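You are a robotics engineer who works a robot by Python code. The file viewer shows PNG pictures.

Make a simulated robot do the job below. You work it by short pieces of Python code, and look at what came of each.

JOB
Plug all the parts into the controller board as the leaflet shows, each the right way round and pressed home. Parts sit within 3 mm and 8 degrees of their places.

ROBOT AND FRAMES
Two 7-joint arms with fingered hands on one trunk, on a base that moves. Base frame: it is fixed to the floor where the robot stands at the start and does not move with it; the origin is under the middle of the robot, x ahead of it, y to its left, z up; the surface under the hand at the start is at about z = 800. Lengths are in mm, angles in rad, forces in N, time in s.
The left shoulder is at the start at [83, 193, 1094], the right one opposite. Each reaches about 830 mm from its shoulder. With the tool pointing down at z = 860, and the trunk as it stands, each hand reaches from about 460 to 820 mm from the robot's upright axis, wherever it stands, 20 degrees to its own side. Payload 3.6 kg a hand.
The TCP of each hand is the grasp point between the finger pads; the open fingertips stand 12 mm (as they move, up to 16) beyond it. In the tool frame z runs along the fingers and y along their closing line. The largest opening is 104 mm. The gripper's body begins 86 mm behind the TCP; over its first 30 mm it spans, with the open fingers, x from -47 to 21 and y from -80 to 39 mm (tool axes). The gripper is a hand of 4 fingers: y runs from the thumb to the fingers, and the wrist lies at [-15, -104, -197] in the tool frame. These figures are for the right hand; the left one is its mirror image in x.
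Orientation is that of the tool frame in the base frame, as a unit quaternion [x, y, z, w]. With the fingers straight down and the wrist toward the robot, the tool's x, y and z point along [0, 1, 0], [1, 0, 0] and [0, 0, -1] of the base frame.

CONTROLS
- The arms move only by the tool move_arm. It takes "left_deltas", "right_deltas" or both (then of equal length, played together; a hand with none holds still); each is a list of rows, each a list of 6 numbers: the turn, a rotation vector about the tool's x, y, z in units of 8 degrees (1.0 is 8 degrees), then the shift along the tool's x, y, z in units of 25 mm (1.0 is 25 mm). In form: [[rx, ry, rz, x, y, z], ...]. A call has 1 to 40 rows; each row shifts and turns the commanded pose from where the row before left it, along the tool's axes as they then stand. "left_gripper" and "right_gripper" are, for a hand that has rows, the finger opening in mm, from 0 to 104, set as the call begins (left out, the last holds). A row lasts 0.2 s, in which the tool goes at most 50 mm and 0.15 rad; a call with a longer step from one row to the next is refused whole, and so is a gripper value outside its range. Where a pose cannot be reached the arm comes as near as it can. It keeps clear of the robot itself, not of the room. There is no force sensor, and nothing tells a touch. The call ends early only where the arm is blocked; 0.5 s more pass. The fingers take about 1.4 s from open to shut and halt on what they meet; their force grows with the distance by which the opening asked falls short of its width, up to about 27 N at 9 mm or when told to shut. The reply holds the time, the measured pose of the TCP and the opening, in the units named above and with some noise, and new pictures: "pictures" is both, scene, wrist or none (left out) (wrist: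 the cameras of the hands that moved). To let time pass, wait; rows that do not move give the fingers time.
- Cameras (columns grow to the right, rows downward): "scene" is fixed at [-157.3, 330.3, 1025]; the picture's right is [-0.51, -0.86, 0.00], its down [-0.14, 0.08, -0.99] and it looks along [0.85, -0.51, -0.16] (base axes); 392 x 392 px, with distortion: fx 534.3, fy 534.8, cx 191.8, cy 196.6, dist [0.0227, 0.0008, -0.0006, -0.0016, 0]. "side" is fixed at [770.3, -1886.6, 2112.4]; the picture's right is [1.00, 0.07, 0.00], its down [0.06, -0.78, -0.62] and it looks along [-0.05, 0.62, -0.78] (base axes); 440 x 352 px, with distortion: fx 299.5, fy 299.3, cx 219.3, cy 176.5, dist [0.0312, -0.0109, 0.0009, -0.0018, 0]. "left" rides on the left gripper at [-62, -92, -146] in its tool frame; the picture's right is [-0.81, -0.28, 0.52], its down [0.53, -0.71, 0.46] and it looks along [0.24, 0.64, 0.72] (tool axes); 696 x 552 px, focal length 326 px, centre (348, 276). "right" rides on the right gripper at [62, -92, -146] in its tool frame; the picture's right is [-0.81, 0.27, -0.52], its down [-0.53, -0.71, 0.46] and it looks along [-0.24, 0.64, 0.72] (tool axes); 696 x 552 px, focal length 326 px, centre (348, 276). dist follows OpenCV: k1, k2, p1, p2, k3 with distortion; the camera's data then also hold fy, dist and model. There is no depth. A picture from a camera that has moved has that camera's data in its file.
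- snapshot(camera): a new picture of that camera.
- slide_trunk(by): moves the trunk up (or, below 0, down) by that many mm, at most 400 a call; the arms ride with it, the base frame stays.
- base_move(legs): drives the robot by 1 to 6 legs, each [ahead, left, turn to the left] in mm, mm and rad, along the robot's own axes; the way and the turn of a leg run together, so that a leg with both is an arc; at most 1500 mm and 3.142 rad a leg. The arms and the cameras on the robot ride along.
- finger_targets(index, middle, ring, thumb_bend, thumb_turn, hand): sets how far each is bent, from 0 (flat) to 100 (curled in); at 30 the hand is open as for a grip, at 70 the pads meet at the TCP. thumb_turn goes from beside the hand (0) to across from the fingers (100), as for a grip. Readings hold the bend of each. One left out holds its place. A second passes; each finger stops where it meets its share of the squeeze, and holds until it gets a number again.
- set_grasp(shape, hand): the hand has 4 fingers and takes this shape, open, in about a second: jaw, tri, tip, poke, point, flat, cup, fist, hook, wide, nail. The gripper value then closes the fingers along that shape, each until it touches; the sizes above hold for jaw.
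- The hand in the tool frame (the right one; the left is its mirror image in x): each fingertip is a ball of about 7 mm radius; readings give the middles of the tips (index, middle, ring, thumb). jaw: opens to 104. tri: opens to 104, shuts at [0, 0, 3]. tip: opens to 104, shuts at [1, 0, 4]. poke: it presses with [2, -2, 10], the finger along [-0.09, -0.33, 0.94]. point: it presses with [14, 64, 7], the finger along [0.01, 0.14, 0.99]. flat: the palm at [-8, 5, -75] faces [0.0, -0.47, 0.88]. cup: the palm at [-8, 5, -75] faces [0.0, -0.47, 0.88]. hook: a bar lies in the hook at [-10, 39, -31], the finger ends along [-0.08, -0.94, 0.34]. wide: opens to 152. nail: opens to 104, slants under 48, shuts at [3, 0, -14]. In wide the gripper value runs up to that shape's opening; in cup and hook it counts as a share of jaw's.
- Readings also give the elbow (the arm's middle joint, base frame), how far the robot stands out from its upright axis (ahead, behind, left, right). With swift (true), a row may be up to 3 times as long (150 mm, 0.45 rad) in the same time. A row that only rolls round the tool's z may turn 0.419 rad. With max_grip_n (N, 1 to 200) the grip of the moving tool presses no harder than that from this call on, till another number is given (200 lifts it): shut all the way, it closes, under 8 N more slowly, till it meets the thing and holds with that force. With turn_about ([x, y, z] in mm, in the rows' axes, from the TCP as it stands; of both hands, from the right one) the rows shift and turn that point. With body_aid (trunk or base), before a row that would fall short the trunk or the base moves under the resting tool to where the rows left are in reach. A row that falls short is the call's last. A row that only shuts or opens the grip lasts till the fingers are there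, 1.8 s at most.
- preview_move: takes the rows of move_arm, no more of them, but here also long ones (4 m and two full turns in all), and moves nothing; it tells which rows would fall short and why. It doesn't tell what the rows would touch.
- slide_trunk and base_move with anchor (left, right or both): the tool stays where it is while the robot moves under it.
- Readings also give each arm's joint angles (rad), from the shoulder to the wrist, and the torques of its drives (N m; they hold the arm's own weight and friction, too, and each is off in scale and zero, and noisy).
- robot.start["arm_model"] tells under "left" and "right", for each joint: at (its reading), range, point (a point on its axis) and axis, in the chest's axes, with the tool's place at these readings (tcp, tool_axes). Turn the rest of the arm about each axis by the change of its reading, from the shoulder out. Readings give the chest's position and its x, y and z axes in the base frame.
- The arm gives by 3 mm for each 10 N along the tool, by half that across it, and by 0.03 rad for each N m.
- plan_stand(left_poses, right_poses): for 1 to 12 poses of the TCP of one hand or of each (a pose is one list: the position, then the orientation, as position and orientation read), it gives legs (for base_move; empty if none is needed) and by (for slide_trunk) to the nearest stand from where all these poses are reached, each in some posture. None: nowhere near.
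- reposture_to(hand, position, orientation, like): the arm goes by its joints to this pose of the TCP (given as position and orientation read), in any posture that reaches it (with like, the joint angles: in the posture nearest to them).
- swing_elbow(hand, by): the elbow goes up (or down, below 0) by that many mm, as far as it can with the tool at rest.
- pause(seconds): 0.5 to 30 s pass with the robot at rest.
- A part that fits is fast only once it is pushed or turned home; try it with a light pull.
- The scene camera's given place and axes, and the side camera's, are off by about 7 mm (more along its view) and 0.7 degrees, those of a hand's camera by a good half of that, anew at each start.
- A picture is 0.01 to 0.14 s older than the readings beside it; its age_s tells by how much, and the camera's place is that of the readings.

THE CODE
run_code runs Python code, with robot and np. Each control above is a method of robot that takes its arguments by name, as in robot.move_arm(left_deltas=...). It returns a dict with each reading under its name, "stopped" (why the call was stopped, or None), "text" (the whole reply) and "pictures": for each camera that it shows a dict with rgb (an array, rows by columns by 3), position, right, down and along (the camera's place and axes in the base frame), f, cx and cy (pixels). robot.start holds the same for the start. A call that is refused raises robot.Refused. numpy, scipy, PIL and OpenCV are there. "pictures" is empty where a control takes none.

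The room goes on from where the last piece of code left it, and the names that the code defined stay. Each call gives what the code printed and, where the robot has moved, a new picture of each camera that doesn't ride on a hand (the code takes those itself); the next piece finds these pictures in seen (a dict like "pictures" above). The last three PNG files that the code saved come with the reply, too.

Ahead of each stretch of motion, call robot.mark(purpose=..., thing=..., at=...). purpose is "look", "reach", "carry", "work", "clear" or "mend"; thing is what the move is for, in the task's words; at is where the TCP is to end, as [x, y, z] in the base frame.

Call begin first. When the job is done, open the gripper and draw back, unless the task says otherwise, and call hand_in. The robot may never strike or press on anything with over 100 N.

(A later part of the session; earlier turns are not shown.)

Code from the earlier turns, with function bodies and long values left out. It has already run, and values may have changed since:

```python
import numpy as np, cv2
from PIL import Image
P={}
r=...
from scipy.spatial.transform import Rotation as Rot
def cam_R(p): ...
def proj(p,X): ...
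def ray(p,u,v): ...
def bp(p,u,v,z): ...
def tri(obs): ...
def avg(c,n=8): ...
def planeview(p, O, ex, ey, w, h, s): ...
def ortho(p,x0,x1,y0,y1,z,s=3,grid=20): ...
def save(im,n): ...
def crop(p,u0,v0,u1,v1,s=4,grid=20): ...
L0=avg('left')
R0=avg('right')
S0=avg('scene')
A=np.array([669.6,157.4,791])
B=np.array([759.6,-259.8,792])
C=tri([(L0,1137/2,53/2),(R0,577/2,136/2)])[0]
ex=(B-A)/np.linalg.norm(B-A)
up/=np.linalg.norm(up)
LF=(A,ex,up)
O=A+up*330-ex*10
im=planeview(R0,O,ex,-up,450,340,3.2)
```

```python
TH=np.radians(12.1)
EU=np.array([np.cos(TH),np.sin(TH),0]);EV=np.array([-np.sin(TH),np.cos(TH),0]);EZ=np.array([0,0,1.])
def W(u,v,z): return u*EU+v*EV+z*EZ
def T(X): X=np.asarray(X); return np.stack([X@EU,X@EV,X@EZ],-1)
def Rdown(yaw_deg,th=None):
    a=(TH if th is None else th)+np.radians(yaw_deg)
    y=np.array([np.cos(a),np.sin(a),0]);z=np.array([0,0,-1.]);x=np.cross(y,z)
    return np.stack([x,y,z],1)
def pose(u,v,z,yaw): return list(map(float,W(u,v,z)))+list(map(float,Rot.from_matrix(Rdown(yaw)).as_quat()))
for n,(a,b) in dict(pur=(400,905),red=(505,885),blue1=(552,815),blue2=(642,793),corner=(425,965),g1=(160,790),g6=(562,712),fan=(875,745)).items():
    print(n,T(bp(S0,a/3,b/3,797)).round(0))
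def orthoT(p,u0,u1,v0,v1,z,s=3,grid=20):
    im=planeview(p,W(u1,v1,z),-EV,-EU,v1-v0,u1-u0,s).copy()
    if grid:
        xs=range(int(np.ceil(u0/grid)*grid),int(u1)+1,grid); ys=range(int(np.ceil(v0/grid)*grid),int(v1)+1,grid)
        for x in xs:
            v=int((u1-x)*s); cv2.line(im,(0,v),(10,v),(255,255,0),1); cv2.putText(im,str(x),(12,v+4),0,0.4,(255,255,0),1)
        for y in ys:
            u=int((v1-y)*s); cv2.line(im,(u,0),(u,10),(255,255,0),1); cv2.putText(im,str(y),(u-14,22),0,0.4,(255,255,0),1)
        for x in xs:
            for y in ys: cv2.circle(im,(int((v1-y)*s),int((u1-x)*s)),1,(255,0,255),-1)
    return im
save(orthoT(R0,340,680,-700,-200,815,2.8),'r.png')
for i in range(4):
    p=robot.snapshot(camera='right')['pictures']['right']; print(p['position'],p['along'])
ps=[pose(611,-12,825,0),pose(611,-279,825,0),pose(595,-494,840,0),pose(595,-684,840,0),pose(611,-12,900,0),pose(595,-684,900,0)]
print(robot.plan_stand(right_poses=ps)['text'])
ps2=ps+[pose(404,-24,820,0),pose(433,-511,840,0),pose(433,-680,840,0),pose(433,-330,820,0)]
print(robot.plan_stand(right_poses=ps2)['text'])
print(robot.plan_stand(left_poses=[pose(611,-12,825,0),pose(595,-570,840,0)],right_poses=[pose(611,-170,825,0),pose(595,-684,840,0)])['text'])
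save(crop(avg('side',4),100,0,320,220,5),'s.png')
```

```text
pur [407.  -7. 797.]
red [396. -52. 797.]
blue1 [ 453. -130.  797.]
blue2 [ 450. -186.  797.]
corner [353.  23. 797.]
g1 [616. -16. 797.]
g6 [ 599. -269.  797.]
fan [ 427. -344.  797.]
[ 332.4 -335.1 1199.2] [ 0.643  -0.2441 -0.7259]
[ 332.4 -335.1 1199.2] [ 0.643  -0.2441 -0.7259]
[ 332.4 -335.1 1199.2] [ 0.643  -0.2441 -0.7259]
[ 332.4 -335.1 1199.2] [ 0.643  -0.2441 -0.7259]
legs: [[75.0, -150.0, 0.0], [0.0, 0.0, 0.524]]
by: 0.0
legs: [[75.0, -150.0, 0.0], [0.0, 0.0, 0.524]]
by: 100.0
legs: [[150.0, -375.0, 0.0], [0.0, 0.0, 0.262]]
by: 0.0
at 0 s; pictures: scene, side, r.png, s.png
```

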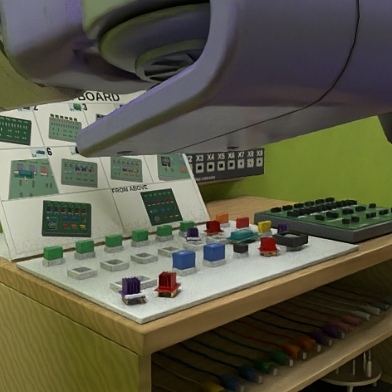

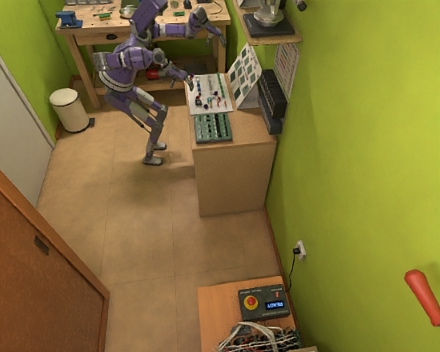

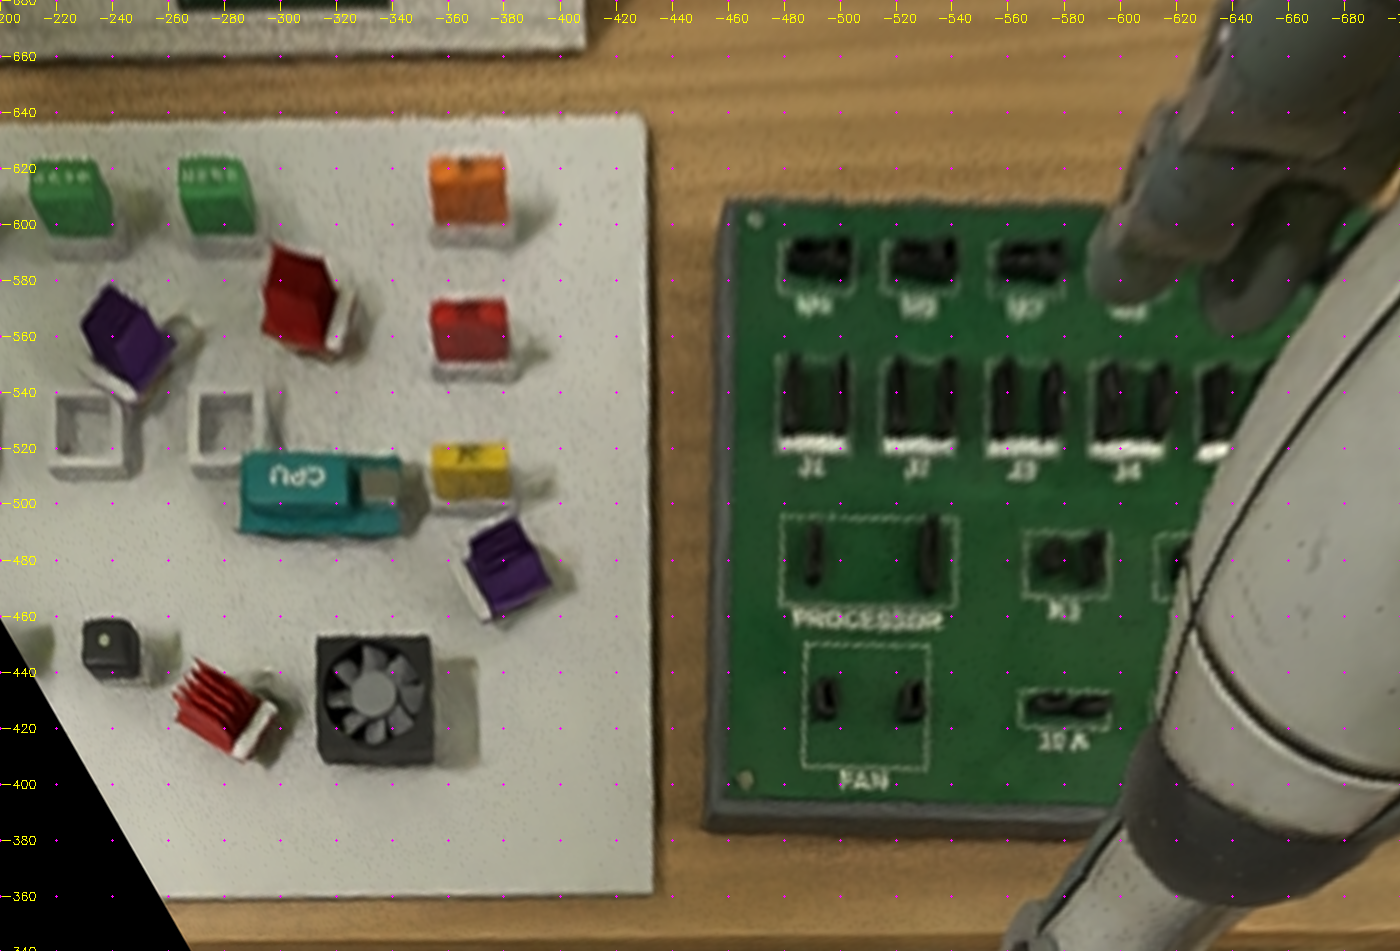

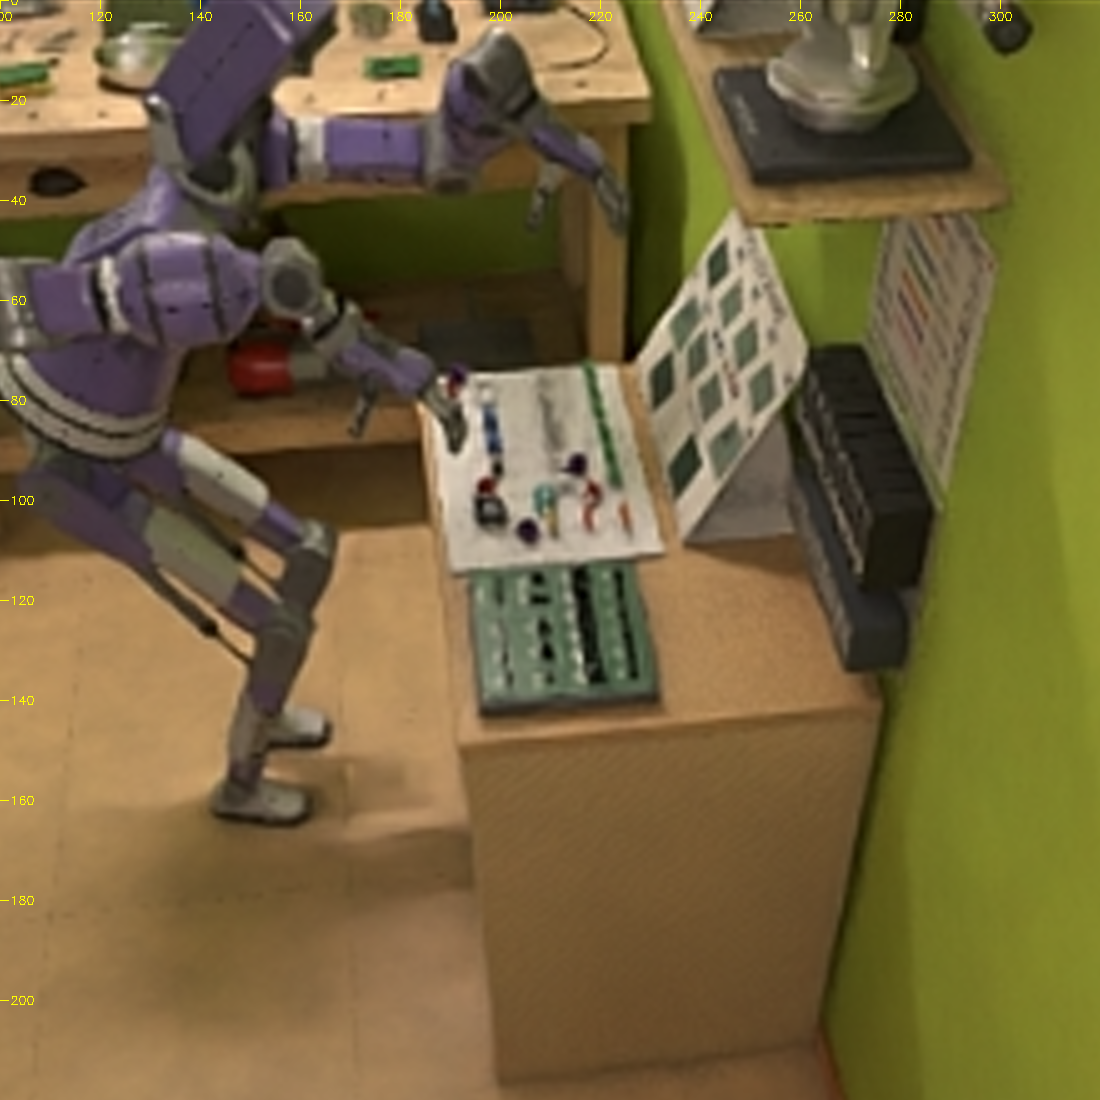

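```python
AM=robot.start['arm_model']
def fk(q,side='right'):
    m=AM[side]; R=np.eye(3); t=np.zeros(3); pts=[];axs=[]
    for i in range(7):
        a=np.array(m['axis'][i]);a/=np.linalg.norm(a);p=np.array(m['point'][i])
        pts.append(R@p+t);axs.append(R@a)
        Ri=Rot.from_rotvec(a*(q[i]-m['at'][i])).as_matrix()
        t=t+R@(p-Ri@p); R=R@Ri
    return R@np.array(m['tcp'])+t, R@np.array(m['tool_axes']).T, np.array(pts),np.array(axs)
st=robot.start
Cp=np.array(st['chest position']);Cr=np.array(st['chest axes']).T
p_,R_,pts,axs=fk(st['right_joint angles']);print(Cp+Cr@p_,Cr@R_); print((Cr@pts.T).T+Cp)
def ik(pos,R,Cp,Cr,q0,side='right',n=60):
    lo,hi=np.array(AM[side]['range']).T
    pt=Cr.T@(pos-Cp);Rt=Cr.T@R;q=np.array(q0,float)
    for it in range(n):
        p,Rc,pts,axs=fk(q,side)
        e=np.r_[(pt-p)/200,Rot.from_matrix(Rt@Rc.T).as_rotvec()]
        if np.linalg.norm(e)<2e-3: break
        J=np.r_[np.cross(axs,p-pts).T/200,axs.T]
        act=np.ones(7,bool)
        for k in range(3):
            Ja=J*act
            dq=Ja.T@np.linalg.solve(Ja@Ja.T+0.005*np.eye(6),e)
            bad=((q<=lo+0.031)&(dq<0))|((q>=hi-0.031)&(dq>0))
            if not bad.any():break
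            act&=~bad
        dq*=min(1,0.4/np.abs(dq).max()) if np.abs(dq).max()>0 else 0
        q=np.clip(q+dq,lo+0.03,hi-0.03)
    return q,np.linalg.norm(e)
def chest(bx,by,h,dz,bow):
    Rz=Rot.from_euler('z',h).as_matrix()
    cx=65.7 if dz==0 else 65.7*(bow/33)
    return np.array([bx,by,0])+Rz@np.array([cx,0,1105+dz]),Rz@Rot.from_euler('y',bow,degrees=True).as_matrix()
def yawrange(u,v,z,C):
    q0,e=ik(W(u,v,z),Rdown(0),*C,st['right_joint angles'],n=200)
    if e>5e-3: return None
    out=[]
    for s in (-1,1):
        q=q0;y=0
        while abs(y)<260:
            q2,e=ik(W(u,v,z),Rdown(y+s*10),*C,q)
            if e>5e-3:break
            q=q2;y+=s*10
        out.append(y)
    return out
locs=dict(g1=(611,-12,820),M1=(585,-494,840),M6=(585,-684,840),pC=(405,-10,815),pB=(476,-380,815),rA=(570,-308,815),cpu=(503,-312,815),PROC=(478,-512,840),FAN=(428,-510,840),F3=(428,-680,840))
for C in [(75,-150,.524,0,33),(75,-150,.524,100,20),(110,-180,.4,100,20),(130,-150,.21,100,20),(130,-150,.4,200,3)]:
    print(C,{k:yawrange(*v,chest(*C)) for k,v in locs.items()})
```

```text
[ 424.52048273 -397.9000832  1054.2721491 ] [[ 1.20740751e-03  9.99985472e-01 -5.31562123e-04]
 [ 9.99998988e-01 -1.19645814e-03  9.19235660e-04]
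 [ 9.67474865e-04 -5.32501766e-04 -9.99985766e-01]]
[[  82.476      -125.4        1094.412     ]
 [  82.476      -193.4        1094.412     ]
 [  60.28394289 -274.76713103 1135.07229868]
 [  36.55106467 -468.70022506 1236.85163681]
 [ 132.06719506 -467.43506892 1251.37179385]
 [ 320.14204288 -412.91929947 1251.55715264]
 [ 353.25598839 -412.92287489 1207.62919045]]
(75, -150, 0.524, 0, 33) {'g1': None, 'M1': [-130, 190], 'M6': [-160, 60], 'pC': None, 'pB': None, 'rA': [-90, 260], 'cpu': None, 'PROC': [-120, 260], 'FAN': [0, 260], 'F3': [-160, 160]}
(75, -150, 0.524, 100, 20) {'g1': None, 'M1': [-140, 170], 'M6': [-140, 50], 'pC': None, 'pB': [-90, 240], 'rA': [-110, 220], 'cpu': [-90, 240], 'PROC': [-120, 260], 'FAN': [-120, 260], 'F3': [-60, 150]}
(110, -180, 0.4, 100, 20) {'g1': None, 'M1': [-130, 190], 'M6': [-160, 70], 'pC': None, 'pB': [-80, 260], 'rA': [-90, 220], 'cpu': [-90, 250], 'PROC': [-110, 220], 'FAN': [-100, 260], 'F3': [-140, 260]}
(130, -150, 0.21, 100, 20) {'g1': None, 'M1': [-130, 180], 'M6': [-150, 60], 'pC': None, 'pB': [-90, 250], 'rA': [0, 100], 'cpu': [-90, 240], 'PROC': [-110, 210], 'FAN': [-110, 230], 'F3': [-160, 170]}
(130, -150, 0.4, 200, 3) {'g1': None, 'M1': [-170, 120], 'M6': [-10, 40], 'pC': None, 'pB': [-110, 260], 'rA': [-140, 260], 'cpu': [-100, 260], 'PROC': [-130, 260], 'FAN': [-120, 30], 'F3': [-30, 260]}
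at 0 s; pictures: none, as the robot has not moved
```

```python
rng=np.random.default_rng(0)
def ikbest(pos,R,C,side='right',N=12):
    lo,hi=np.array(AM[side]['range']).T;res=[]
    for i in range(N):
        q,e=ik(pos,R,*C,rng.uniform(lo,hi) if i else st[side+'_joint angles'],side,n=80)
        res.append((round(e,3),np.round(q,2).tolist()))
    res.sort();return res
for C in [(75,-150,.524,100,20),(110,-150,.524,100,20),(110,-120,.524,60,25),(130,-100,.4,60,25)]:
    print(C)
    for k in ['g1','pC','M6']:
        print(k,ikbest(W(*locs[k]),Rdown(0),chest(*C))[:3])
print(robot.plan_stand(right_poses=[pose(611,-12,825,0),pose(611,-12,900,0),pose(585,-684,840,0),pose(585,-684,900,0),pose(405,-10,815,0),pose(405,-10,900,0),pose(476,-380,815,-65),pose(570,-308,815,80),pose(428,-510,840,0),pose(428,-680,840,0),pose(503,-312,815,180),pose(478,-512,840,0)])['text'])
```

```text
(75, -150, 0.524, 100, 20)
g1 [(np.float64(0.0), [0.88, -0.11, -0.46, 1.41, 2.83, 1.46, -2.38]), (np.float64(0.0), [1.29, 0.27, -1.23, 1.41, -2.82, 1.46, -1.78]), (np.float64(0.0), [1.79, 0.25, -1.99, 1.41, -2.34, 1.17, -1.32])]
pC [(np.float64(0.0), [0.21, -0.37, -0.6, 1.96, -0.83, -1.5, 0.63]), (np.float64(0.0), [1.84, 0.06, -2.14, 1.96, 0.79, -1.56, 2.44]), (np.float64(0.001), [1.38, 0.23, -1.7, 1.96, -2.73, 1.85, -1.13])]
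M6 [(np.float64(0.0), [0.34, 0.75, 0.85, 1.27, -2.32, 1.28, 2.59]), (np.float64(0.0), [2.06, 0.72, 2.26, 1.27, -1.19, -0.99, -1.98]), (np.float64(0.001), [-1.11, 1.44, 0.91, 1.27, -1.16, 0.41, 2.79])]
(110, -150, 0.524, 100, 20)
g1 [(np.float64(0.0), [1.3, 0.27, -1.31, 1.51, -2.81, 1.53, -1.67]), (np.float64(0.0), [1.63, 0.28, -1.77, 1.51, 0.64, -1.37, 1.78]), (np.float64(0.0), [1.75, 0.25, -1.94, 1.51, -2.4, 1.28, -1.26])]
pC [(np.float64(0.0), [0.13, -0.37, -0.69, 1.98, -0.9, -1.51, 0.68]), (np.float64(0.0), [0.16, -0.34, -0.71, 1.98, -0.87, -1.55, 0.71]), (np.float64(0.0), [1.5, 0.12, -1.87, 1.98, 0.55, -1.86, 2.23])]
M6 [(np.float64(0.0), [-0.41, 1.06, 0.74, 1.43, 1.35, -0.8, -0.22]), (np.float64(0.0), [0.61, 0.5, 1.19, 1.43, -2.7, 1.57, 2.3]), (np.float64(0.0), [1.27, 0.41, 1.67, 1.43, 2.83, 1.61, 1.66])]
(110, -120, 0.524, 60, 25)
g1 [(np.float64(0.0), [0.75, -0.36, -0.23, 1.74, 2.55, 1.54, -2.73]), (np.float64(0.0), [0.76, -0.32, -0.26, 1.75, -0.56, -1.56, 0.45]), (np.float64(0.0), [0.76, -0.31, -0.27, 1.75, -0.55, -1.57, 0.46])]
pC [(np.float64(0.0), [0.16, -0.36, -0.74, 2.19, -0.94, -1.61, 0.56]), (np.float64(0.0), [0.19, -0.33, -0.75, 2.19, 2.23, 1.65, -2.55]), (np.float64(0.0), [0.33, -0.2, -0.83, 2.19, -0.81, -1.8, 0.72])]
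M6 [(np.float64(0.0), [-0.38, 2.18, -0.94, 1.4, 1.49, 0.72, 1.03]), (np.float64(0.0), [0.67, 0.62, 1.21, 1.4, -2.64, 1.65, 2.31]), (np.float64(0.0), [1.69, 0.56, 1.8, 1.4, -0.68, -1.56, -1.73])]
(130, -100, 0.4, 60, 25)
g1 [(np.float64(0.0), [0.71, -0.36, -0.39, 1.76, 2.58, 1.56, -2.7]), (np.float64(0.0), [0.71, -0.36, -0.39, 1.76, 2.58, 1.56, -2.7]), (np.float64(0.0), [0.82, -0.16, -0.57, 1.76, -0.37, -1.67, 0.66])]
pC [(np.float64(0.0), [0.05, -0.37, -0.84, 2.2, -0.98, -1.55, 0.51]), (np.float64(0.0), [0.43, -0.09, -1.03, 2.2, 2.44, 1.92, -2.29]), (np.float64(0.0), [0.5, -0.05, -1.08, 2.2, -0.64, -1.97, 0.92])]
M6 [(np.float64(0.0), [0.18, 1.93, -0.8, 1.4, -2.75, -0.31, -1.52]), (np.float64(0.0), [0.68, 0.62, 1.03, 1.4, 0.59, -1.62, -0.77]), (np.float64(0.0), [0.69, 0.62, 1.04, 1.4, -2.57, 1.62, 2.36])]
legs: [[75.0, -150.0, 0.0], [0.0, 0.0, 0.524]]
by: 0.0
at 0 s; pictures: scene, side
```

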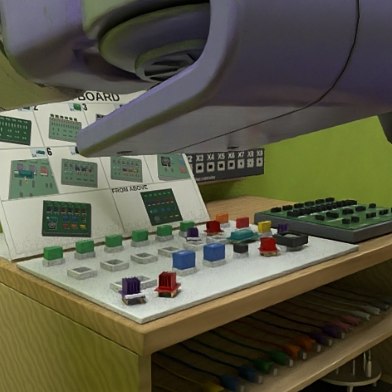

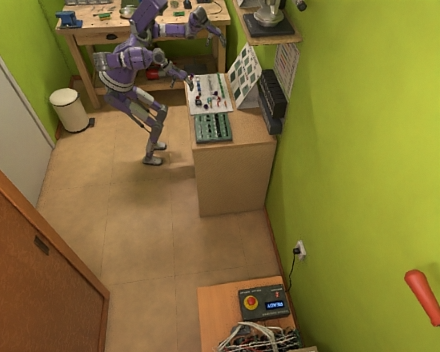

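```python
th=0.524
Mx=np.array([[np.sin(th),-(1-np.cos(th))],[1-np.cos(th),np.sin(th)]])/th
a,l=np.linalg.solve(Mx,[85,-150]);print(a,l)
robot.mark(purpose='reach',thing='green terminal blocks (stand from which tray and board are in reach)',at=[651,-281,1140])
r=robot.base_move(legs=[[float(a),float(l),th]]);print(r['text'])
R1=avg('right',4); r1=r
r=robot.slide_trunk(by=90);print(r['text'])
R2=avg('right',4); r2=r
save(crop(R1,0,0,696,552,2,50),'r.png');save(crop(R2,0,0,696,552,2,50),'r2.png')
```

```text
43.746127635551225 -168.82198994509042
time_s: 2.2
left_position: [546.9, 213.5, 1057.0]
left_orientation: [0.502, 0.865, 0.0, 0.0]
left_gripper_width: 103.7
left_shape: jaw
left_bend: [30.0, 30.0, 30.0, 30.0, 97.0]
left_fingertips: [[-5.6, 57.9, 3.3], [11.1, 59.1, 5.0], [28.1, 60.0, 0.2], [0.5, -58.3, 2.5]]
left_joint angles: [1.929, 0.354, -0.71, 1.724, 0.759, -2.011, 0.812]
left_joint torques: [18.74, -1.1, 5.28, 1.53, -0.79, 0.54, 0.27]
left_elbow: [275.3, 282.5, 1051.2]
right_position: [649.7, -283.3, 1054.9]
right_orientation: [0.502, 0.865, 0.001, -0.001]
right_gripper_width: 103.8
right_shape: jaw
right_bend: [30.0, 30.0, 30.0, 30.0, 97.0]
right_fingertips: [[6.1, 57.8, 3.1], [-11.6, 59.5, 3.7], [-28.3, 59.5, 0.7], [-0.7, -58.4, 1.9]]
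right_joint angles: [1.075, 2.089, -0.298, 2.059, 1.88, -0.956, 0.349]
right_joint torques: [4.5, 10.93, 5.92, -2.56, -0.23, 0.81, 0.08]
right_elbow: [348.0, -540.4, 1235.4]
trunk travel left (down, up): [-325.0, 211.0]
robot x, y, heading: [83.1, -147.2, 0.52]
stands out: [658.0, 279.0, 357.0, 540.0]
chest position: [141.8, -117.3, 1104.3]
chest axes: [[0.7282, 0.4165, -0.5443], [-0.4968, 0.8679, -0.0006], [0.4722, 0.2708, 0.8389]]
time_s: 3.9
left_position: [548.1, 212.5, 1145.5]
left_orientation: [0.502, 0.865, -0.001, 0.001]
left_gripper_width: 103.7
left_shape: jaw
left_bend: [30.0, 30.0, 30.0, 30.0, 97.0]
left_fingertips: [[-5.6, 57.9, 3.3], [11.1, 59.1, 5.0], [28.1, 60.0, 0.2], [0.5, -58.3, 2.5]]
left_joint angles: [1.799, 0.3, -0.654, 1.655, 0.675, -2.005, 0.73]
left_joint torques: [19.13, -1.83, 5.24, 1.9, -0.74, 0.34, 0.22]
left_elbow: [268.9, 264.4, 1131.8]
right_position: [651.7, -285.7, 1144.0]
right_orientation: [0.502, 0.865, 0.001, -0.002]
right_gripper_width: 103.8
right_shape: jaw
right_bend: [30.0, 30.0, 30.0, 30.0, 97.0]
right_fingertips: [[6.1, 57.8, 3.1], [-11.6, 59.5, 3.7], [-28.3, 59.5, 0.7], [-0.7, -58.4, 1.9]]
right_joint angles: [0.981, 1.841, -0.152, 2.012, 1.702, -1.199, 0.415]
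right_joint torques: [5.72, 11.83, 7.14, -1.68, -0.11, 0.68, 0.03]
right_elbow: [378.2, -554.0, 1263.7]
trunk travel left (down, up): [-415.0, 121.0]
robot x, y, heading: [83.3, -147.5, 0.52]
stands out: [658.0, 260.0, 341.0, 565.0]
chest position: [127.3, -126.1, 1192.3]
chest axes: [[0.7736, 0.4431, -0.4529], [-0.497, 0.8677, 0.0], [0.393, 0.2251, 0.8916]]
at 4 s; pictures: scene, side, r.png, r2.png
```

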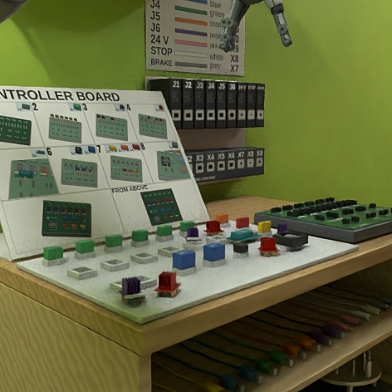

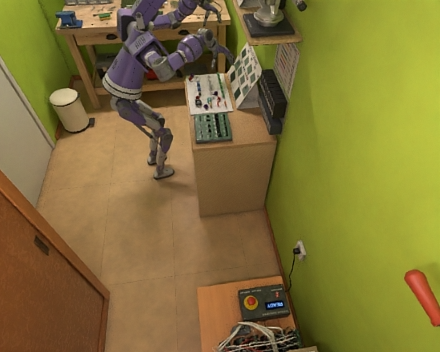

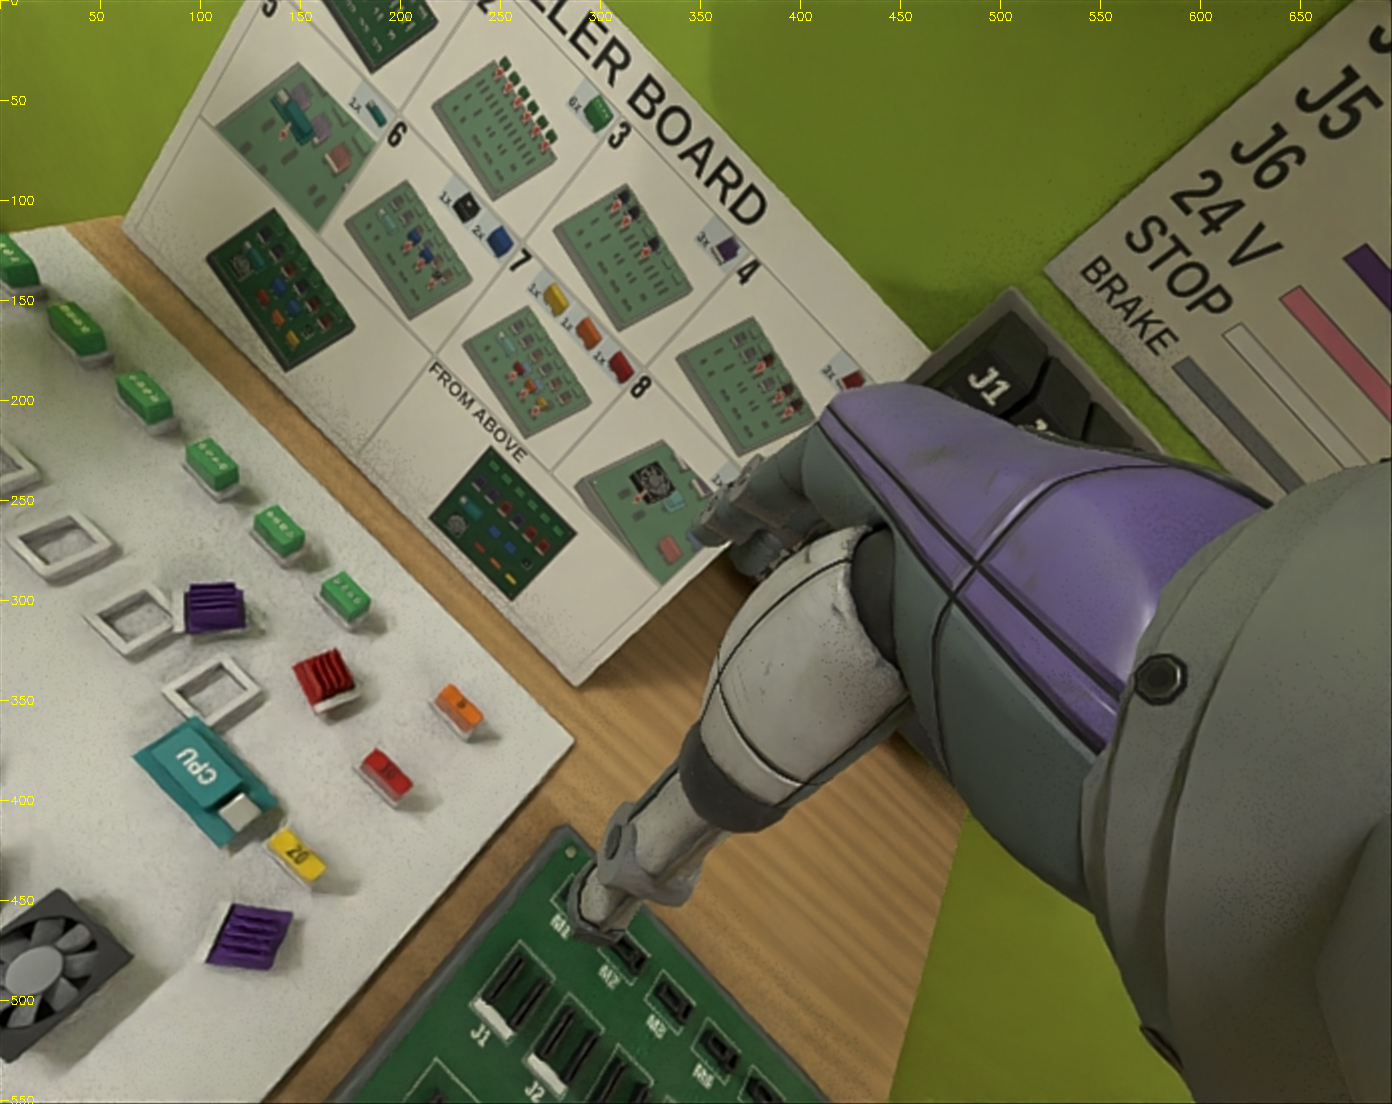

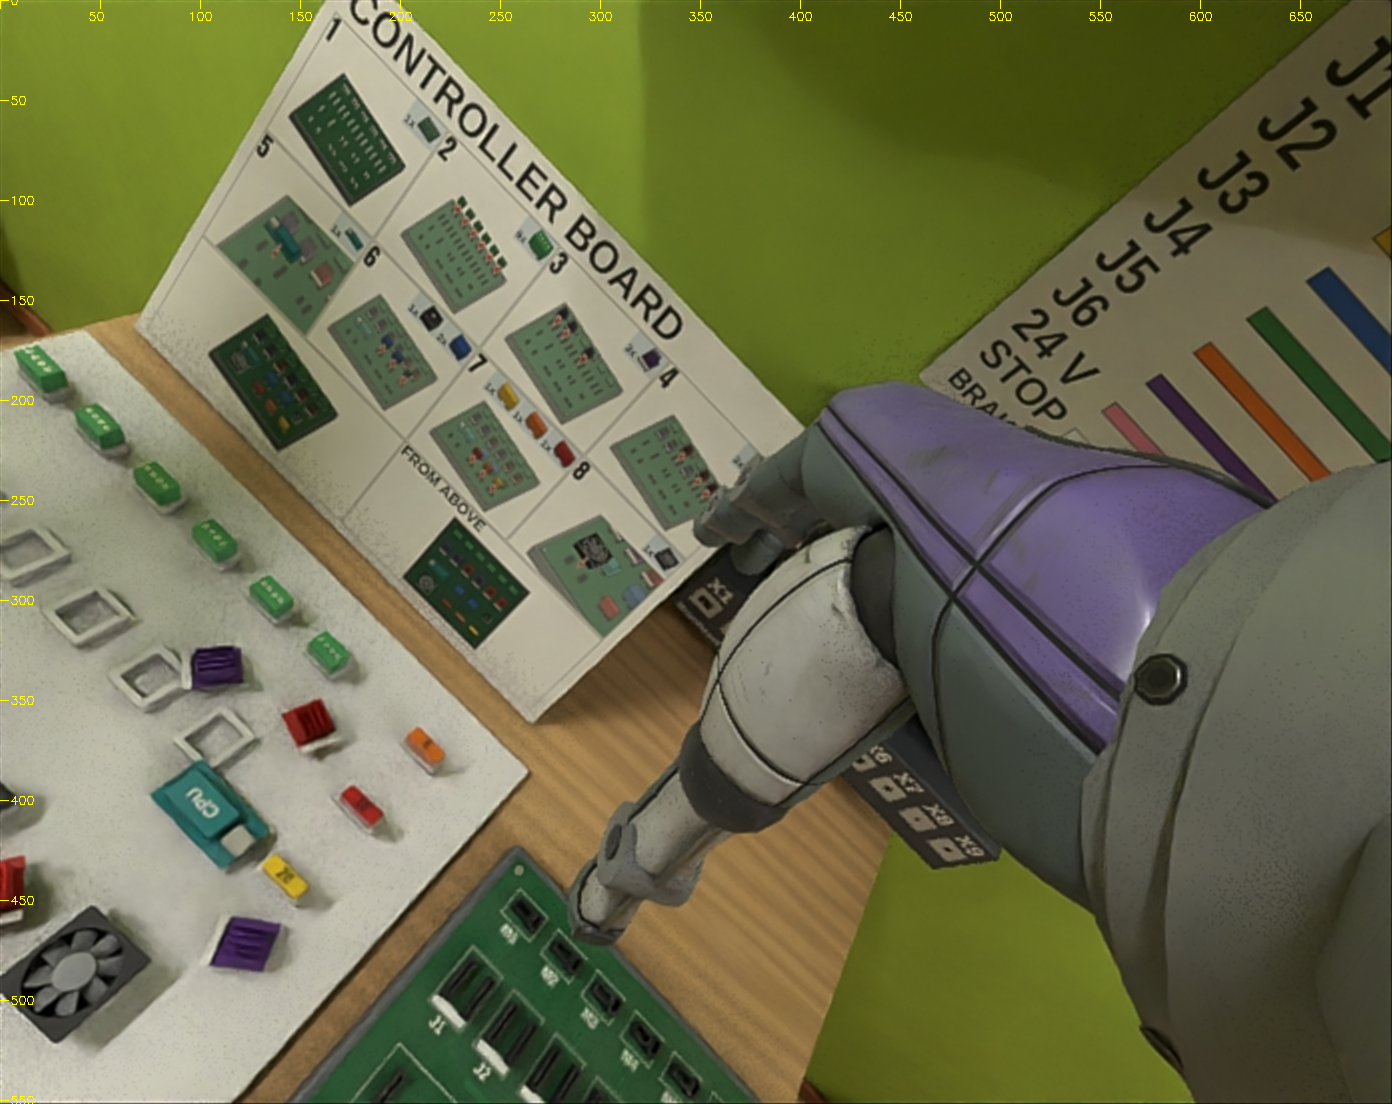

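```python
from scipy.spatial.transform import Slerp
LOG=[];VIEWS=[]
def meas(r):
    return np.array(r['right_position'],float),Rot.from_quat(r['right_orientation']).as_matrix()
CMD=list(meas(r2))
def rows_for(wps,start=None,step=40.,rstep=0.13):
    # wps: list of (pos,R[,step]); returns rows
    p,R=start if start is not None else CMD
    rows=[]
    for w in wps:
        p1,R1_=np.asarray(w[0],float),w[1]; s=w[2] if len(w)>2 else step
        rv=Rot.from_matrix(R.T@R1_).as_rotvec()
        n=max(1,int(np.ceil(np.linalg.norm(p1-p)/s-1e-6)),int(np.ceil(np.linalg.norm(rv)/rstep)))
        dp=(p1-p)/n; dR=Rot.from_rotvec(rv/n).as_matrix()
        for i in range(n):
            rows.append([float(x) for x in np.r_[rv/n/np.radians(8),R.T@dp/25]]); R=R@dR
        p=p1;R=R1_
    return rows,(p,R)
def yaw_of(R):
    y=R[:,1]; return (np.degrees(np.arctan2(y[1],y[0])-TH)+180)%360-180
def show(r):
    p,R=meas(r)
    print('t',r['time_s'],'T',T(p).round(1),'yaw %.2f'%yaw_of(R),'| meas-cmd',T(p-CMD[0]).round(1),np.degrees(Rot.from_matrix(CMD[1].T@R).as_rotvec()).round(2),'| w',r['right_gripper_width'],'stopped',r['stopped'])
def go(wps,grip=None,step=40.,force=None,extra=0,quiet=False,**kw):
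    global CMD,last
    rows,end=rows_for(wps,step=step)
    rows+=[[0.]*6]*extra
    a=dict(right_deltas=rows,**kw)
    if grip is not None:a['right_gripper']=float(grip)
    if force is not None:a['max_grip_n']=force
    r=robot.move_arm(**a); CMD=[end[0].copy(),end[1].copy()]; last=r
    LOG.append((CMD[0].copy(),CMD[1].copy(),{k:v for k,v in r.items() if k!='pictures'}))
    if not quiet: show(r)
    extra_lines=[l for l in r['text'].split('\n') if not any(l.startswith(k) for k in ('time_s','left_','right_','trunk travel','robot x','stands out','chest'))]
    if extra_lines: print('NOTE',extra_lines)
    return r
def prev(wps,step=40.):
    rows,_=rows_for(wps,step=step); t=robot.preview_move(right_deltas=rows)['text']; print(t); return t
def look(name,n=4):
    p=avg('right',n); p['name']=name; p['r']={k:v for k,v in last.items() if k!='pictures'}; p['cmd']=[CMD[0].copy(),CMD[1].copy()]; VIEWS.append(p); return p
for nm,p,rr in (('R0',R0,robot.start),('R1',R1,r1),('R2',R2,r2)):
    p['name']=nm;p['r']={k:v for k,v in rr.items() if k!='pictures'};VIEWS.append(p)
prev([(W(600,-290,930),Rdown(0))])
robot.mark(purpose='reach',thing='green terminal block',at=W(605,-275,820).tolist())
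r=robot.set_grasp(shape='tip',hand='right');print(r['right_fingertips'],r['right_bend'],r['right_position'])
r=go([(W(600,-290,930),Rdown(0))],grip=34)
print(r['text'])
V=look('g6_930');save(crop(V,0,0,696,552,2,50),'r.png')
```

```text
every row is in reach
right fingertips at the last pose, as now bent (base frame): [[702.0, -139.0, 926.0], [707.0, -156.0, 925.0], [710.0, -172.0, 930.0], [589.0, -170.0, 927.0]]
[[0.0, 58.6, 3.7], [-9.2, -3.7, -46.9], [-25.1, -7.4, -53.2], [-0.7, -58.4, 1.9]] [31.0, 92.0, 94.0, 30.0, 97.0] [651.4, -285.8, 1144.2]
t 6.7 T [ 599.  -288.4  930. ] yaw 0.08 | meas-cmd [-1.   1.6  0. ] [-0.02 -0.57 -0.08] | w 34.1 stopped None
NOTE ["right joints allow a turn about the tool's z of: [1.92, -0.698]"]
time_s: 6.7
left_position: [546.7, 211.2, 1146.7]
left_orientation: [0.502, 0.865, 0.001, 0.0]
left_gripper_width: 103.7
left_shape: jaw
left_bend: [30.0, 30.0, 30.0, 30.0, 97.0]
left_fingertips: [[-5.6, 57.9, 3.3], [11.1, 59.1, 5.0], [28.1, 60.0, 0.2], [0.5, -58.3, 2.5]]
left_joint angles: [1.803, 0.3, -0.654, 1.655, 0.675, -2.007, 0.73]
left_joint torques: [18.96, -1.07, 5.53, 2.41, -0.63, 0.59, 0.25]
left_elbow: [269.4, 264.6, 1134.5]
right_position: [646.1, -156.4, 930.0]
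right_orientation: [0.628, 0.778, -0.003, 0.004]
right_gripper_width: 34.1
right_shape: tip
right_bend: [57.0, 93.0, 95.0, 56.0, 100.0]
right_fingertips: [[-0.1, 22.9, 4.5], [-9.2, -4.1, -47.4], [-24.7, -7.2, -55.0], [-0.4, -23.8, 2.7]]
right_joint angles: [-0.356, 2.164, 0.442, 2.196, 0.845, -0.939, 1.751]
right_joint torques: [10.99, 5.9, 5.43, -1.18, -0.43, 0.09, 0.01]
right_elbow: [494.7, -428.1, 1287.5]
right joints allow a turn about the tool's z of: [1.92, -0.698]
trunk travel left (down, up): [-415.0, 121.0]
robot x, y, heading: [83.3, -147.4, 0.52]
stands out: [658.0, 260.0, 340.0, 523.0]
chest position: [127.3, -126.0, 1192.3]
chest axes: [[0.7736, 0.4431, -0.453], [-0.497, 0.8678, 0.0], [0.3931, 0.2251, 0.8915]]
at 7 s; pictures: scene, side, r.png
```

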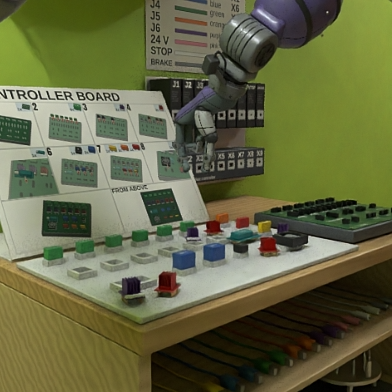

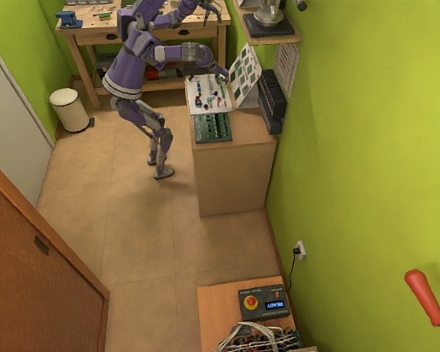

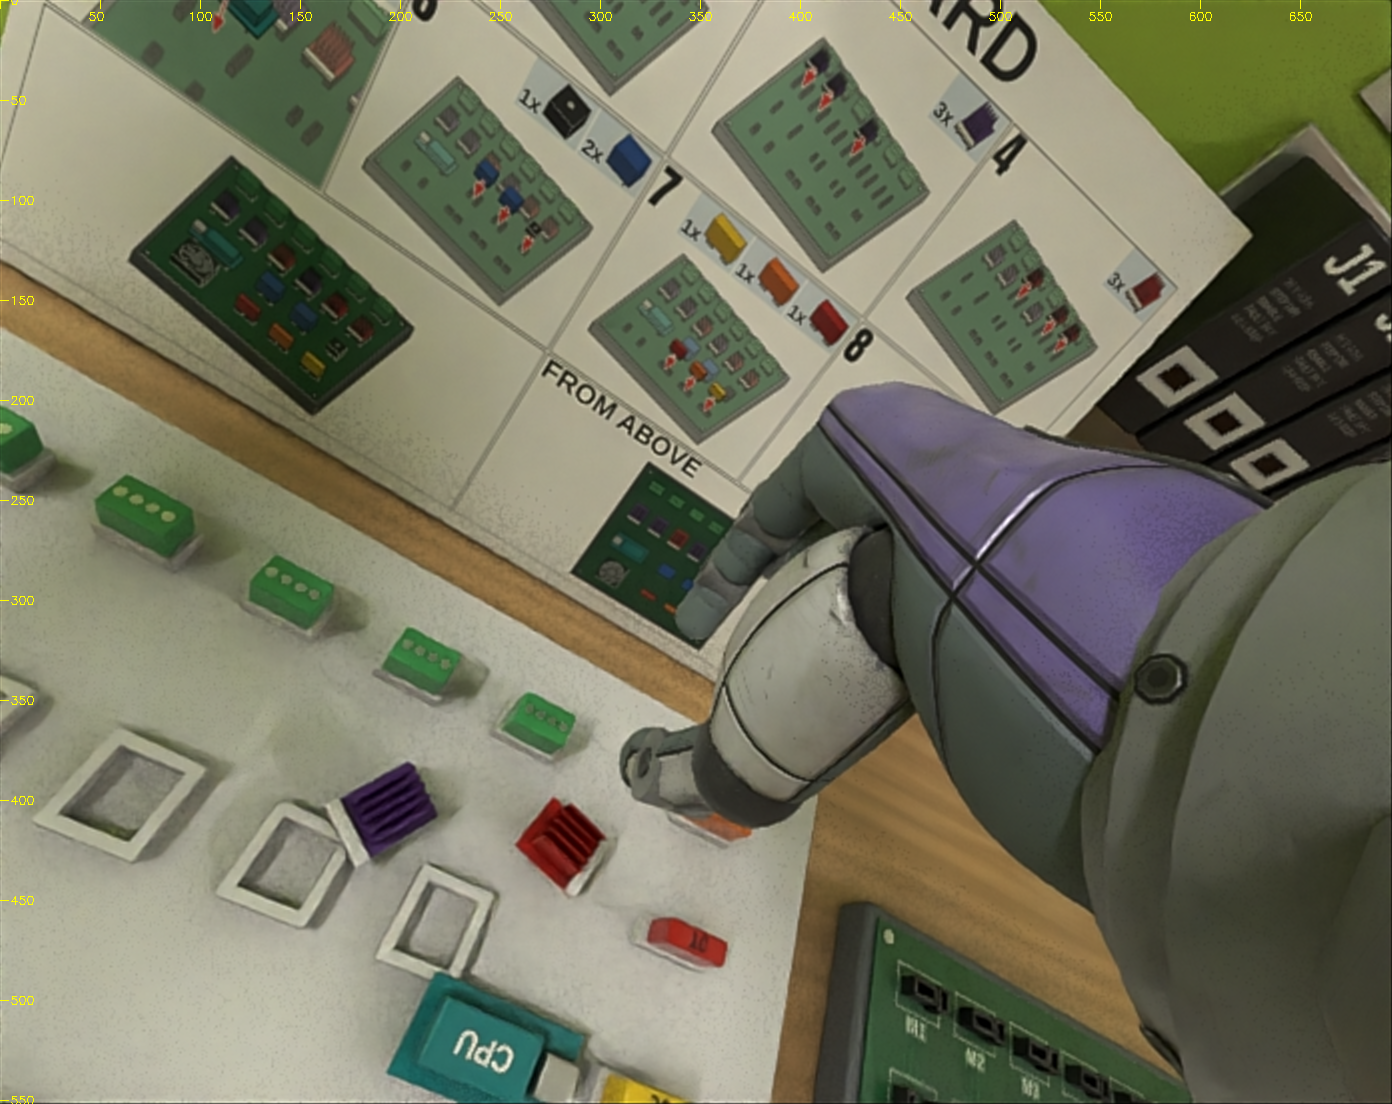

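```python
for p in VIEWS:
    pp,R=meas(p['r']); print(p['name'],(R.T@(p['position']-pp)).round(2),(cam_R(p)@R).round(3).tolist())
# hand mask
HM=np.zeros((552,696),np.uint8)
cv2.fillPoly(HM,[np.array([[400,185],[460,183],[696,222],[696,552],[540,552],[520,430],[455,370],[400,425],[330,480],[275,485],[275,440],[305,360],[330,300],[345,230]])],1)
def gray(im): return cv2.cvtColor(im,cv2.COLOR_RGB2GRAY).astype(np.float32)
def planemask(p,O,ex,ey,w,h,s):
    m=np.zeros((552,696,3),np.uint8); m[4:-4,4:-4]=255; m[HM>0]=0
    q=dict(p);q['rgb']=m
    return planeview(q,O,ex,ey,w,h,s)[...,0]>250
def match_plane(views,O,ex,ey,w,h,s=2,half=14,srch=14,maxc=120,ref=None,thr=0.85):
    ims=[gray(planeview(p,O,ex,ey,w,h,s)) for p in views]; ms=[cv2.erode(planemask(p,O,ex,ey,w,h,s).astype(np.uint8),np.ones((2*half+9,2*half+9),np.uint8),borderValue=0) for p in views]
    ims=[cv2.GaussianBlur(i,(0,0),1.0) for i in ims]
    tracks=[];done=np.zeros_like(ms[0])
    for ri in (ref if ref is not None else range(len(views))):
        c=cv2.goodFeaturesToTrack(ims[ri],maxc,0.08,16,mask=(ms[ri]&(1-done)).astype(np.uint8),blockSize=9)
        if c is None: continue
        for x,y in c[:,0].astype(int):
            tp=ims[ri][y-half:y+half+1,x-half:x+half+1]; tr={}
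            for j in range(len(views)):
                if j==ri: xy=(x,y)
                else:
                    if not ms[j][y,x]: continue
                    y0,x0=max(0,y-half-srch),max(0,x-half-srch)
                    win=ims[j][y0:y+half+srch+1,x0:x+half+srch+1]
                    cc=cv2.matchTemplate(win,tp,cv2.TM_CCOEFF_NORMED); _,mx,_,(a,b)=cv2.minMaxLoc(cc)
                    if mx<thr or a in(0,cc.shape[1]-1) or b in (0,cc.shape[0]-1): continue
                    g=np.array([cc[b,a+1]-cc[b,a-1],cc[b+1,a]-cc[b-1,a]])/2
                    H=np.array([[cc[b,a+1]+cc[b,a-1]-2*mx,(cc[b+1,a+1]+cc[b-1,a-1]-cc[b+1,a-1]-cc[b-1,a+1])/4],[0,cc[b+1,a]+cc[b-1,a]-2*mx]]);H[1,0]=H[0,1]
                    if np.linalg.eigvalsh(H).max()>-0.004: continue
                    d=-np.linalg.solve(H,g)
                    if np.abs(d).max()>1.2: continue
                    xy=(x0+a+half+d[0],y0+b+half+d[1])
                X=np.asarray(O)+(xy[0]+.5)/s*np.asarray(ex)+(xy[1]+.5)/s*np.asarray(ey)
                tr[views[j]['name']]=proj(views[j],X)
            if len(tr)>1: tracks.append(tr)
        done|=ms[ri]
    return tracks
A,ex,up=LF
TR=match_plane(VIEWS,A+up*310,ex,-up,430,315,ref=[3,1,2],maxc=100);print(len(TR))
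TB=match_plane(VIEWS,W(620,-450,815),-EV,-EU,270,250,ref=[0,2]);print(len(TB))
TT=match_plane(VIEWS,W(670,30,800),-EV,-EU,480,330,ref=[3,1],thr=0.88);print(len(TT))
from scipy.optimize import least_squares
from scipy.sparse import lil_matrix
MOUNT_R=np.mean([cam_R(p)@meas(p['r'])[1] for p in VIEWS],0); U_,_,Vt_=np.linalg.svd(MOUNT_R); MOUNT_R=U_@Vt_
def corr(p,he,dv=None):
    q=dict(p); Rc=cam_R(p); U_,_,Vt_=np.linalg.svd(Rc);Rc=U_@Vt_
    Rt=Rc.T@MOUNT_R
    pos=p['position']+Rt@he[:3]; Rc=Rot.from_rotvec(np.radians(he[3:6])).as_matrix()@Rc
    if dv is not None:
        pos=pos+dv[:3]; Rc=Rc@Rot.from_rotvec(np.radians(dv[3:])).as_matrix().T
    q['position']=pos;q['right'],q['down'],q['along']=Rc
    return q
def BA(views,tracks,he0=np.zeros(6),sp=0.5,sr=0.08,verbose=True):
    names=[p['name'] for p in views]; idx={n:i for i,n in enumerate(names)}
    tracks=[{k:v for k,v in t.items() if k in idx} for t in tracks]; tracks=[t for t in tracks if len(t)>1]
    cv=[corr(p,he0) for p in views]
    X0=np.array([tri([(cv[idx[k]],*v) for k,v in t.items()])[0] for t in tracks])
    oi=np.array([idx[k] for t in tracks for k in t]);op=np.array([i for i,t in enumerate(tracks) for k in t]);uv=np.array([v for t in tracks for v in t.values()])
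    nv=len(views);n0=6+6*nv
    def f(x):
        he=x[:6];dv=x[6:n0].reshape(-1,6);X=x[n0:].reshape(-1,3); res=np.zeros_like(uv)
        for i,p in enumerate(views):
            m=oi==i; res[m]=proj(corr(p,he,dv[i]),X[op[m]])-uv[m]
        res=res/0.3; n2=(res**2).sum(1,keepdims=True)+1e-9; res=res*np.sqrt(np.log1p(n2)/n2)
        return np.r_[res.ravel(),he/[3,3,3,.5,.5,.5],(dv/[sp,sp,sp,sr,sr,sr]).ravel()]
    S=lil_matrix((2*len(uv)+n0,n0+3*len(tracks)),dtype=int)
    for k in range(len(uv)):
        S[2*k:2*k+2,:6]=1;S[2*k:2*k+2,6+6*oi[k]:12+6*oi[k]]=1;S[2*k:2*k+2,n0+3*op[k]:n0+3*op[k]+3]=1
    for k in range(n0):S[2*len(uv)+k,k]=1
    x=np.r_[he0,np.zeros(6*nv),X0.ravel()]
    from scipy.optimize._numdiff import approx_derivative, group_columns
    from scipy.sparse.linalg import spsolve
    import scipy.sparse as sps
    S=S.tocsr();G=group_columns(S);lam=1e-4;fx=f(x)
    for it in range(40):
        J=approx_derivative(f,x,method='2-point',abs_step=1e-4,f0=fx,sparsity=(S,G)).tocsr(); H=(J.T@J).tocsc();g=J.T@fx
        for k in range(8):
            d=-spsolve(H+lam*sps.diags(H.diagonal()+1e-6).tocsc(),g); f2=f(x+d)
            if f2@f2<fx@fx: break
            lam*=10
        imp=fx@fx-f2@f2
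        if imp>0: x=x+d;fx=f2;lam=max(lam/10,1e-9)
        if imp<1e-2:break
    if verbose:
        print('he',x[:6].round(2),'median res px',np.median(np.abs(fx[:2*len(uv)]))*0.3,'it',it)
        for n,d in zip(names,x[6:n0].reshape(-1,6)):print(' ',n,d.round(2),(oi==idx[n]).sum())
    return x[:6],dict(zip(names,x[6:n0].reshape(-1,6))),x[n0:].reshape(-1,3),tracks
HE,DV,XX,trk=BA(VIEWS,TR+TB+TT)
print(T(XX[len(TR):]).round(1))
```

```text
R0 [  62.21  -92.51 -145.48] [[-0.81, 0.274, -0.518], [-0.532, -0.714, 0.455], [-0.245, 0.644, 0.725]]
R1 [  62.53  -92.12 -144.7 ] [[-0.809, 0.276, -0.52], [-0.534, -0.714, 0.453], [-0.246, 0.644, 0.725]]
R2 [  64.45  -90.74 -145.59] [[-0.808, 0.276, -0.52], [-0.535, -0.713, 0.453], [-0.246, 0.644, 0.724]]
g6_930 [  61.52  -91.22 -145.75] [[-0.811, 0.276, -0.516], [-0.532, -0.714, 0.455], [-0.243, 0.643, 0.726]]
148
19
54
he [-1.98 -3.02 -0.04 -0.14  0.09 -0.5 ] median res px 0.01768719967779272 it 36
  R0 [-0.08  0.02  0.3   0.03 -0.06  0.06] 67
  R1 [ 0.57 -0.08  0.21 -0.01 -0.02  0.  ] 202
  R2 [-0.33 -0.13 -0.51 -0.02  0.04 -0.02] 217
  g6_930 [-0.15  0.19 -0.   -0.01  0.02 -0.05] 100
[[ 5.166000e+02 -5.150000e+02  8.205000e+02]
 [ 5.161000e+02 -4.999000e+02  8.208000e+02]
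 [ 5.168000e+02 -4.773000e+02  8.206000e+02]
 [ 5.074000e+02 -4.915000e+02  8.197000e+02]
 [ 5.645000e+02 -4.941000e+02  8.200000e+02]
 [ 5.117000e+02 -5.240000e+02  8.203000e+02]
 [ 5.692000e+02 -4.853000e+02  8.199000e+02]
 [ 5.120000e+02 -4.844000e+02  8.203000e+02]
 [ 5.675000e+02 -5.597000e+02  8.203000e+02]
 [ 4.917000e+02 -4.785000e+02  8.202000e+02]
 [ 5.663000e+02 -5.605000e+02  8.181000e+02]
 [ 5.639000e+02 -5.703000e+02  8.154000e+02]
 [ 5.847000e+02 -6.270000e+02  8.181000e+02]
 [ 5.707000e+02 -5.781000e+02  8.159000e+02]
 [ 5.810000e+02 -5.729000e+02  8.242000e+02]
 [ 5.791000e+02 -6.102000e+02  8.266000e+02]
 [ 5.843000e+02 -5.884000e+02  8.208000e+02]
 [ 5.764000e+02 -6.001000e+02  8.298000e+02]
 [ 5.695000e+02 -5.886000e+02  8.205000e+02]
 [ 5.241000e+02 -2.179000e+02  8.089000e+02]
 [ 5.233000e+02 -1.831000e+02  8.125000e+02]
 [ 5.242000e+02 -2.353000e+02  8.112000e+02]
 [ 5.547000e+02 -2.287000e+02  8.171000e+02]
 [ 5.664000e+02 -2.929000e+02  8.112000e+02]
 [ 5.420000e+02 -1.653000e+02  8.097000e+02]
 [ 5.856000e+02 -2.981000e+02  8.121000e+02]
 [ 5.720000e+02 -2.413000e+02  8.190000e+02]
 [ 6.078000e+02 -1.292000e+02  8.268000e+02]
 [ 6.153000e+02 -1.115000e+02  8.089000e+02]
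 [ 5.608000e+02 -3.974000e+02  7.996000e+02]
 [ 6.129000e+02 -1.116000e+02  8.261000e+02]
 [ 5.633000e+02 -2.590000e+02  8.108000e+02]
 [ 5.210000e+02 -3.473000e+02  8.031000e+02]
 [ 5.179000e+02 -2.820000e+02  8.119000e+02]
 [ 6.078000e+02 -1.657000e+02  8.273000e+02]
 [ 6.027000e+02 -2.665000e+02  8.133000e+02]
 [ 6.036000e+02 -2.404000e+02  8.034000e+02]
 [ 4.816000e+02 -3.653000e+02  8.132000e+02]
 [ 4.631000e+02 -3.762000e+02  8.485000e+02]
 [ 5.013000e+02 -3.303000e+02  8.180000e+02]
 [ 5.599000e+02 -3.139000e+02  8.113000e+02]
 [ 5.602000e+02 -3.559000e+02  8.322000e+02]
 [ 4.471000e+02 -3.155000e+02  8.251000e+02]
 [ 5.075000e+02 -3.651000e+02  8.248000e+02]
 [ 4.955000e+02 -2.838000e+02  8.075000e+02]
 [ 4.299000e+02 -3.413000e+02  8.132000e+02]
 [ 4.439000e+02 -3.272000e+02  8.184000e+02]
 [ 5.021000e+02 -3.396000e+02  8.139000e+02]
 [ 6.515000e+02 -4.302000e+02  8.019000e+02]
 [ 4.908000e+02 -3.852000e+02  8.341000e+02]
 [ 5.786000e+02 -3.205000e+02  8.141000e+02]
 [ 4.366000e+02 -3.361000e+02  8.177000e+02]
 [ 4.943000e+02 -3.456000e+02  8.051000e+02]
 [ 4.467000e+02 -3.517000e+02  8.026000e+02]
 [ 5.094000e+02 -3.409000e+02  8.220000e+02]
 [-1.072900e+03  2.255800e+03  1.252242e+05]
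 [ 5.626000e+02 -3.803000e+02  8.221000e+02]
 [ 6.080000e+02 -7.640000e+01  8.251000e+02]
 [ 5.651000e+02 -3.198000e+02  7.956000e+02]
 [ 6.043000e+02 -3.835000e+02  8.069000e+02]
 [ 6.523000e+02  1.840000e+01  7.988000e+02]
 [ 6.109000e+02 -3.555000e+02  8.285000e+02]
 [ 6.112000e+02 -3.669000e+02  8.251000e+02]
 [ 5.575000e+02 -3.544000e+02  7.945000e+02]
 [ 6.006000e+02 -8.310000e+01  8.155000e+02]
 [ 5.109000e+02 -3.796000e+02  8.275000e+02]
 [ 6.076000e+02 -6.250000e+01  8.282000e+02]
 [ 5.127000e+02 -3.715000e+02  8.206000e+02]
 [ 4.762000e+02 -3.711000e+02  8.121000e+02]
 [ 4.353000e+02 -3.472000e+02  8.134000e+02]
 [ 6.071000e+02 -3.544000e+02  8.036000e+02]
 [ 5.052000e+02 -3.502000e+02  8.006000e+02]
 [ 4.270000e+02 -3.494000e+02  8.173000e+02]]
at 7 s; pictures: none, as the robot has not moved
```

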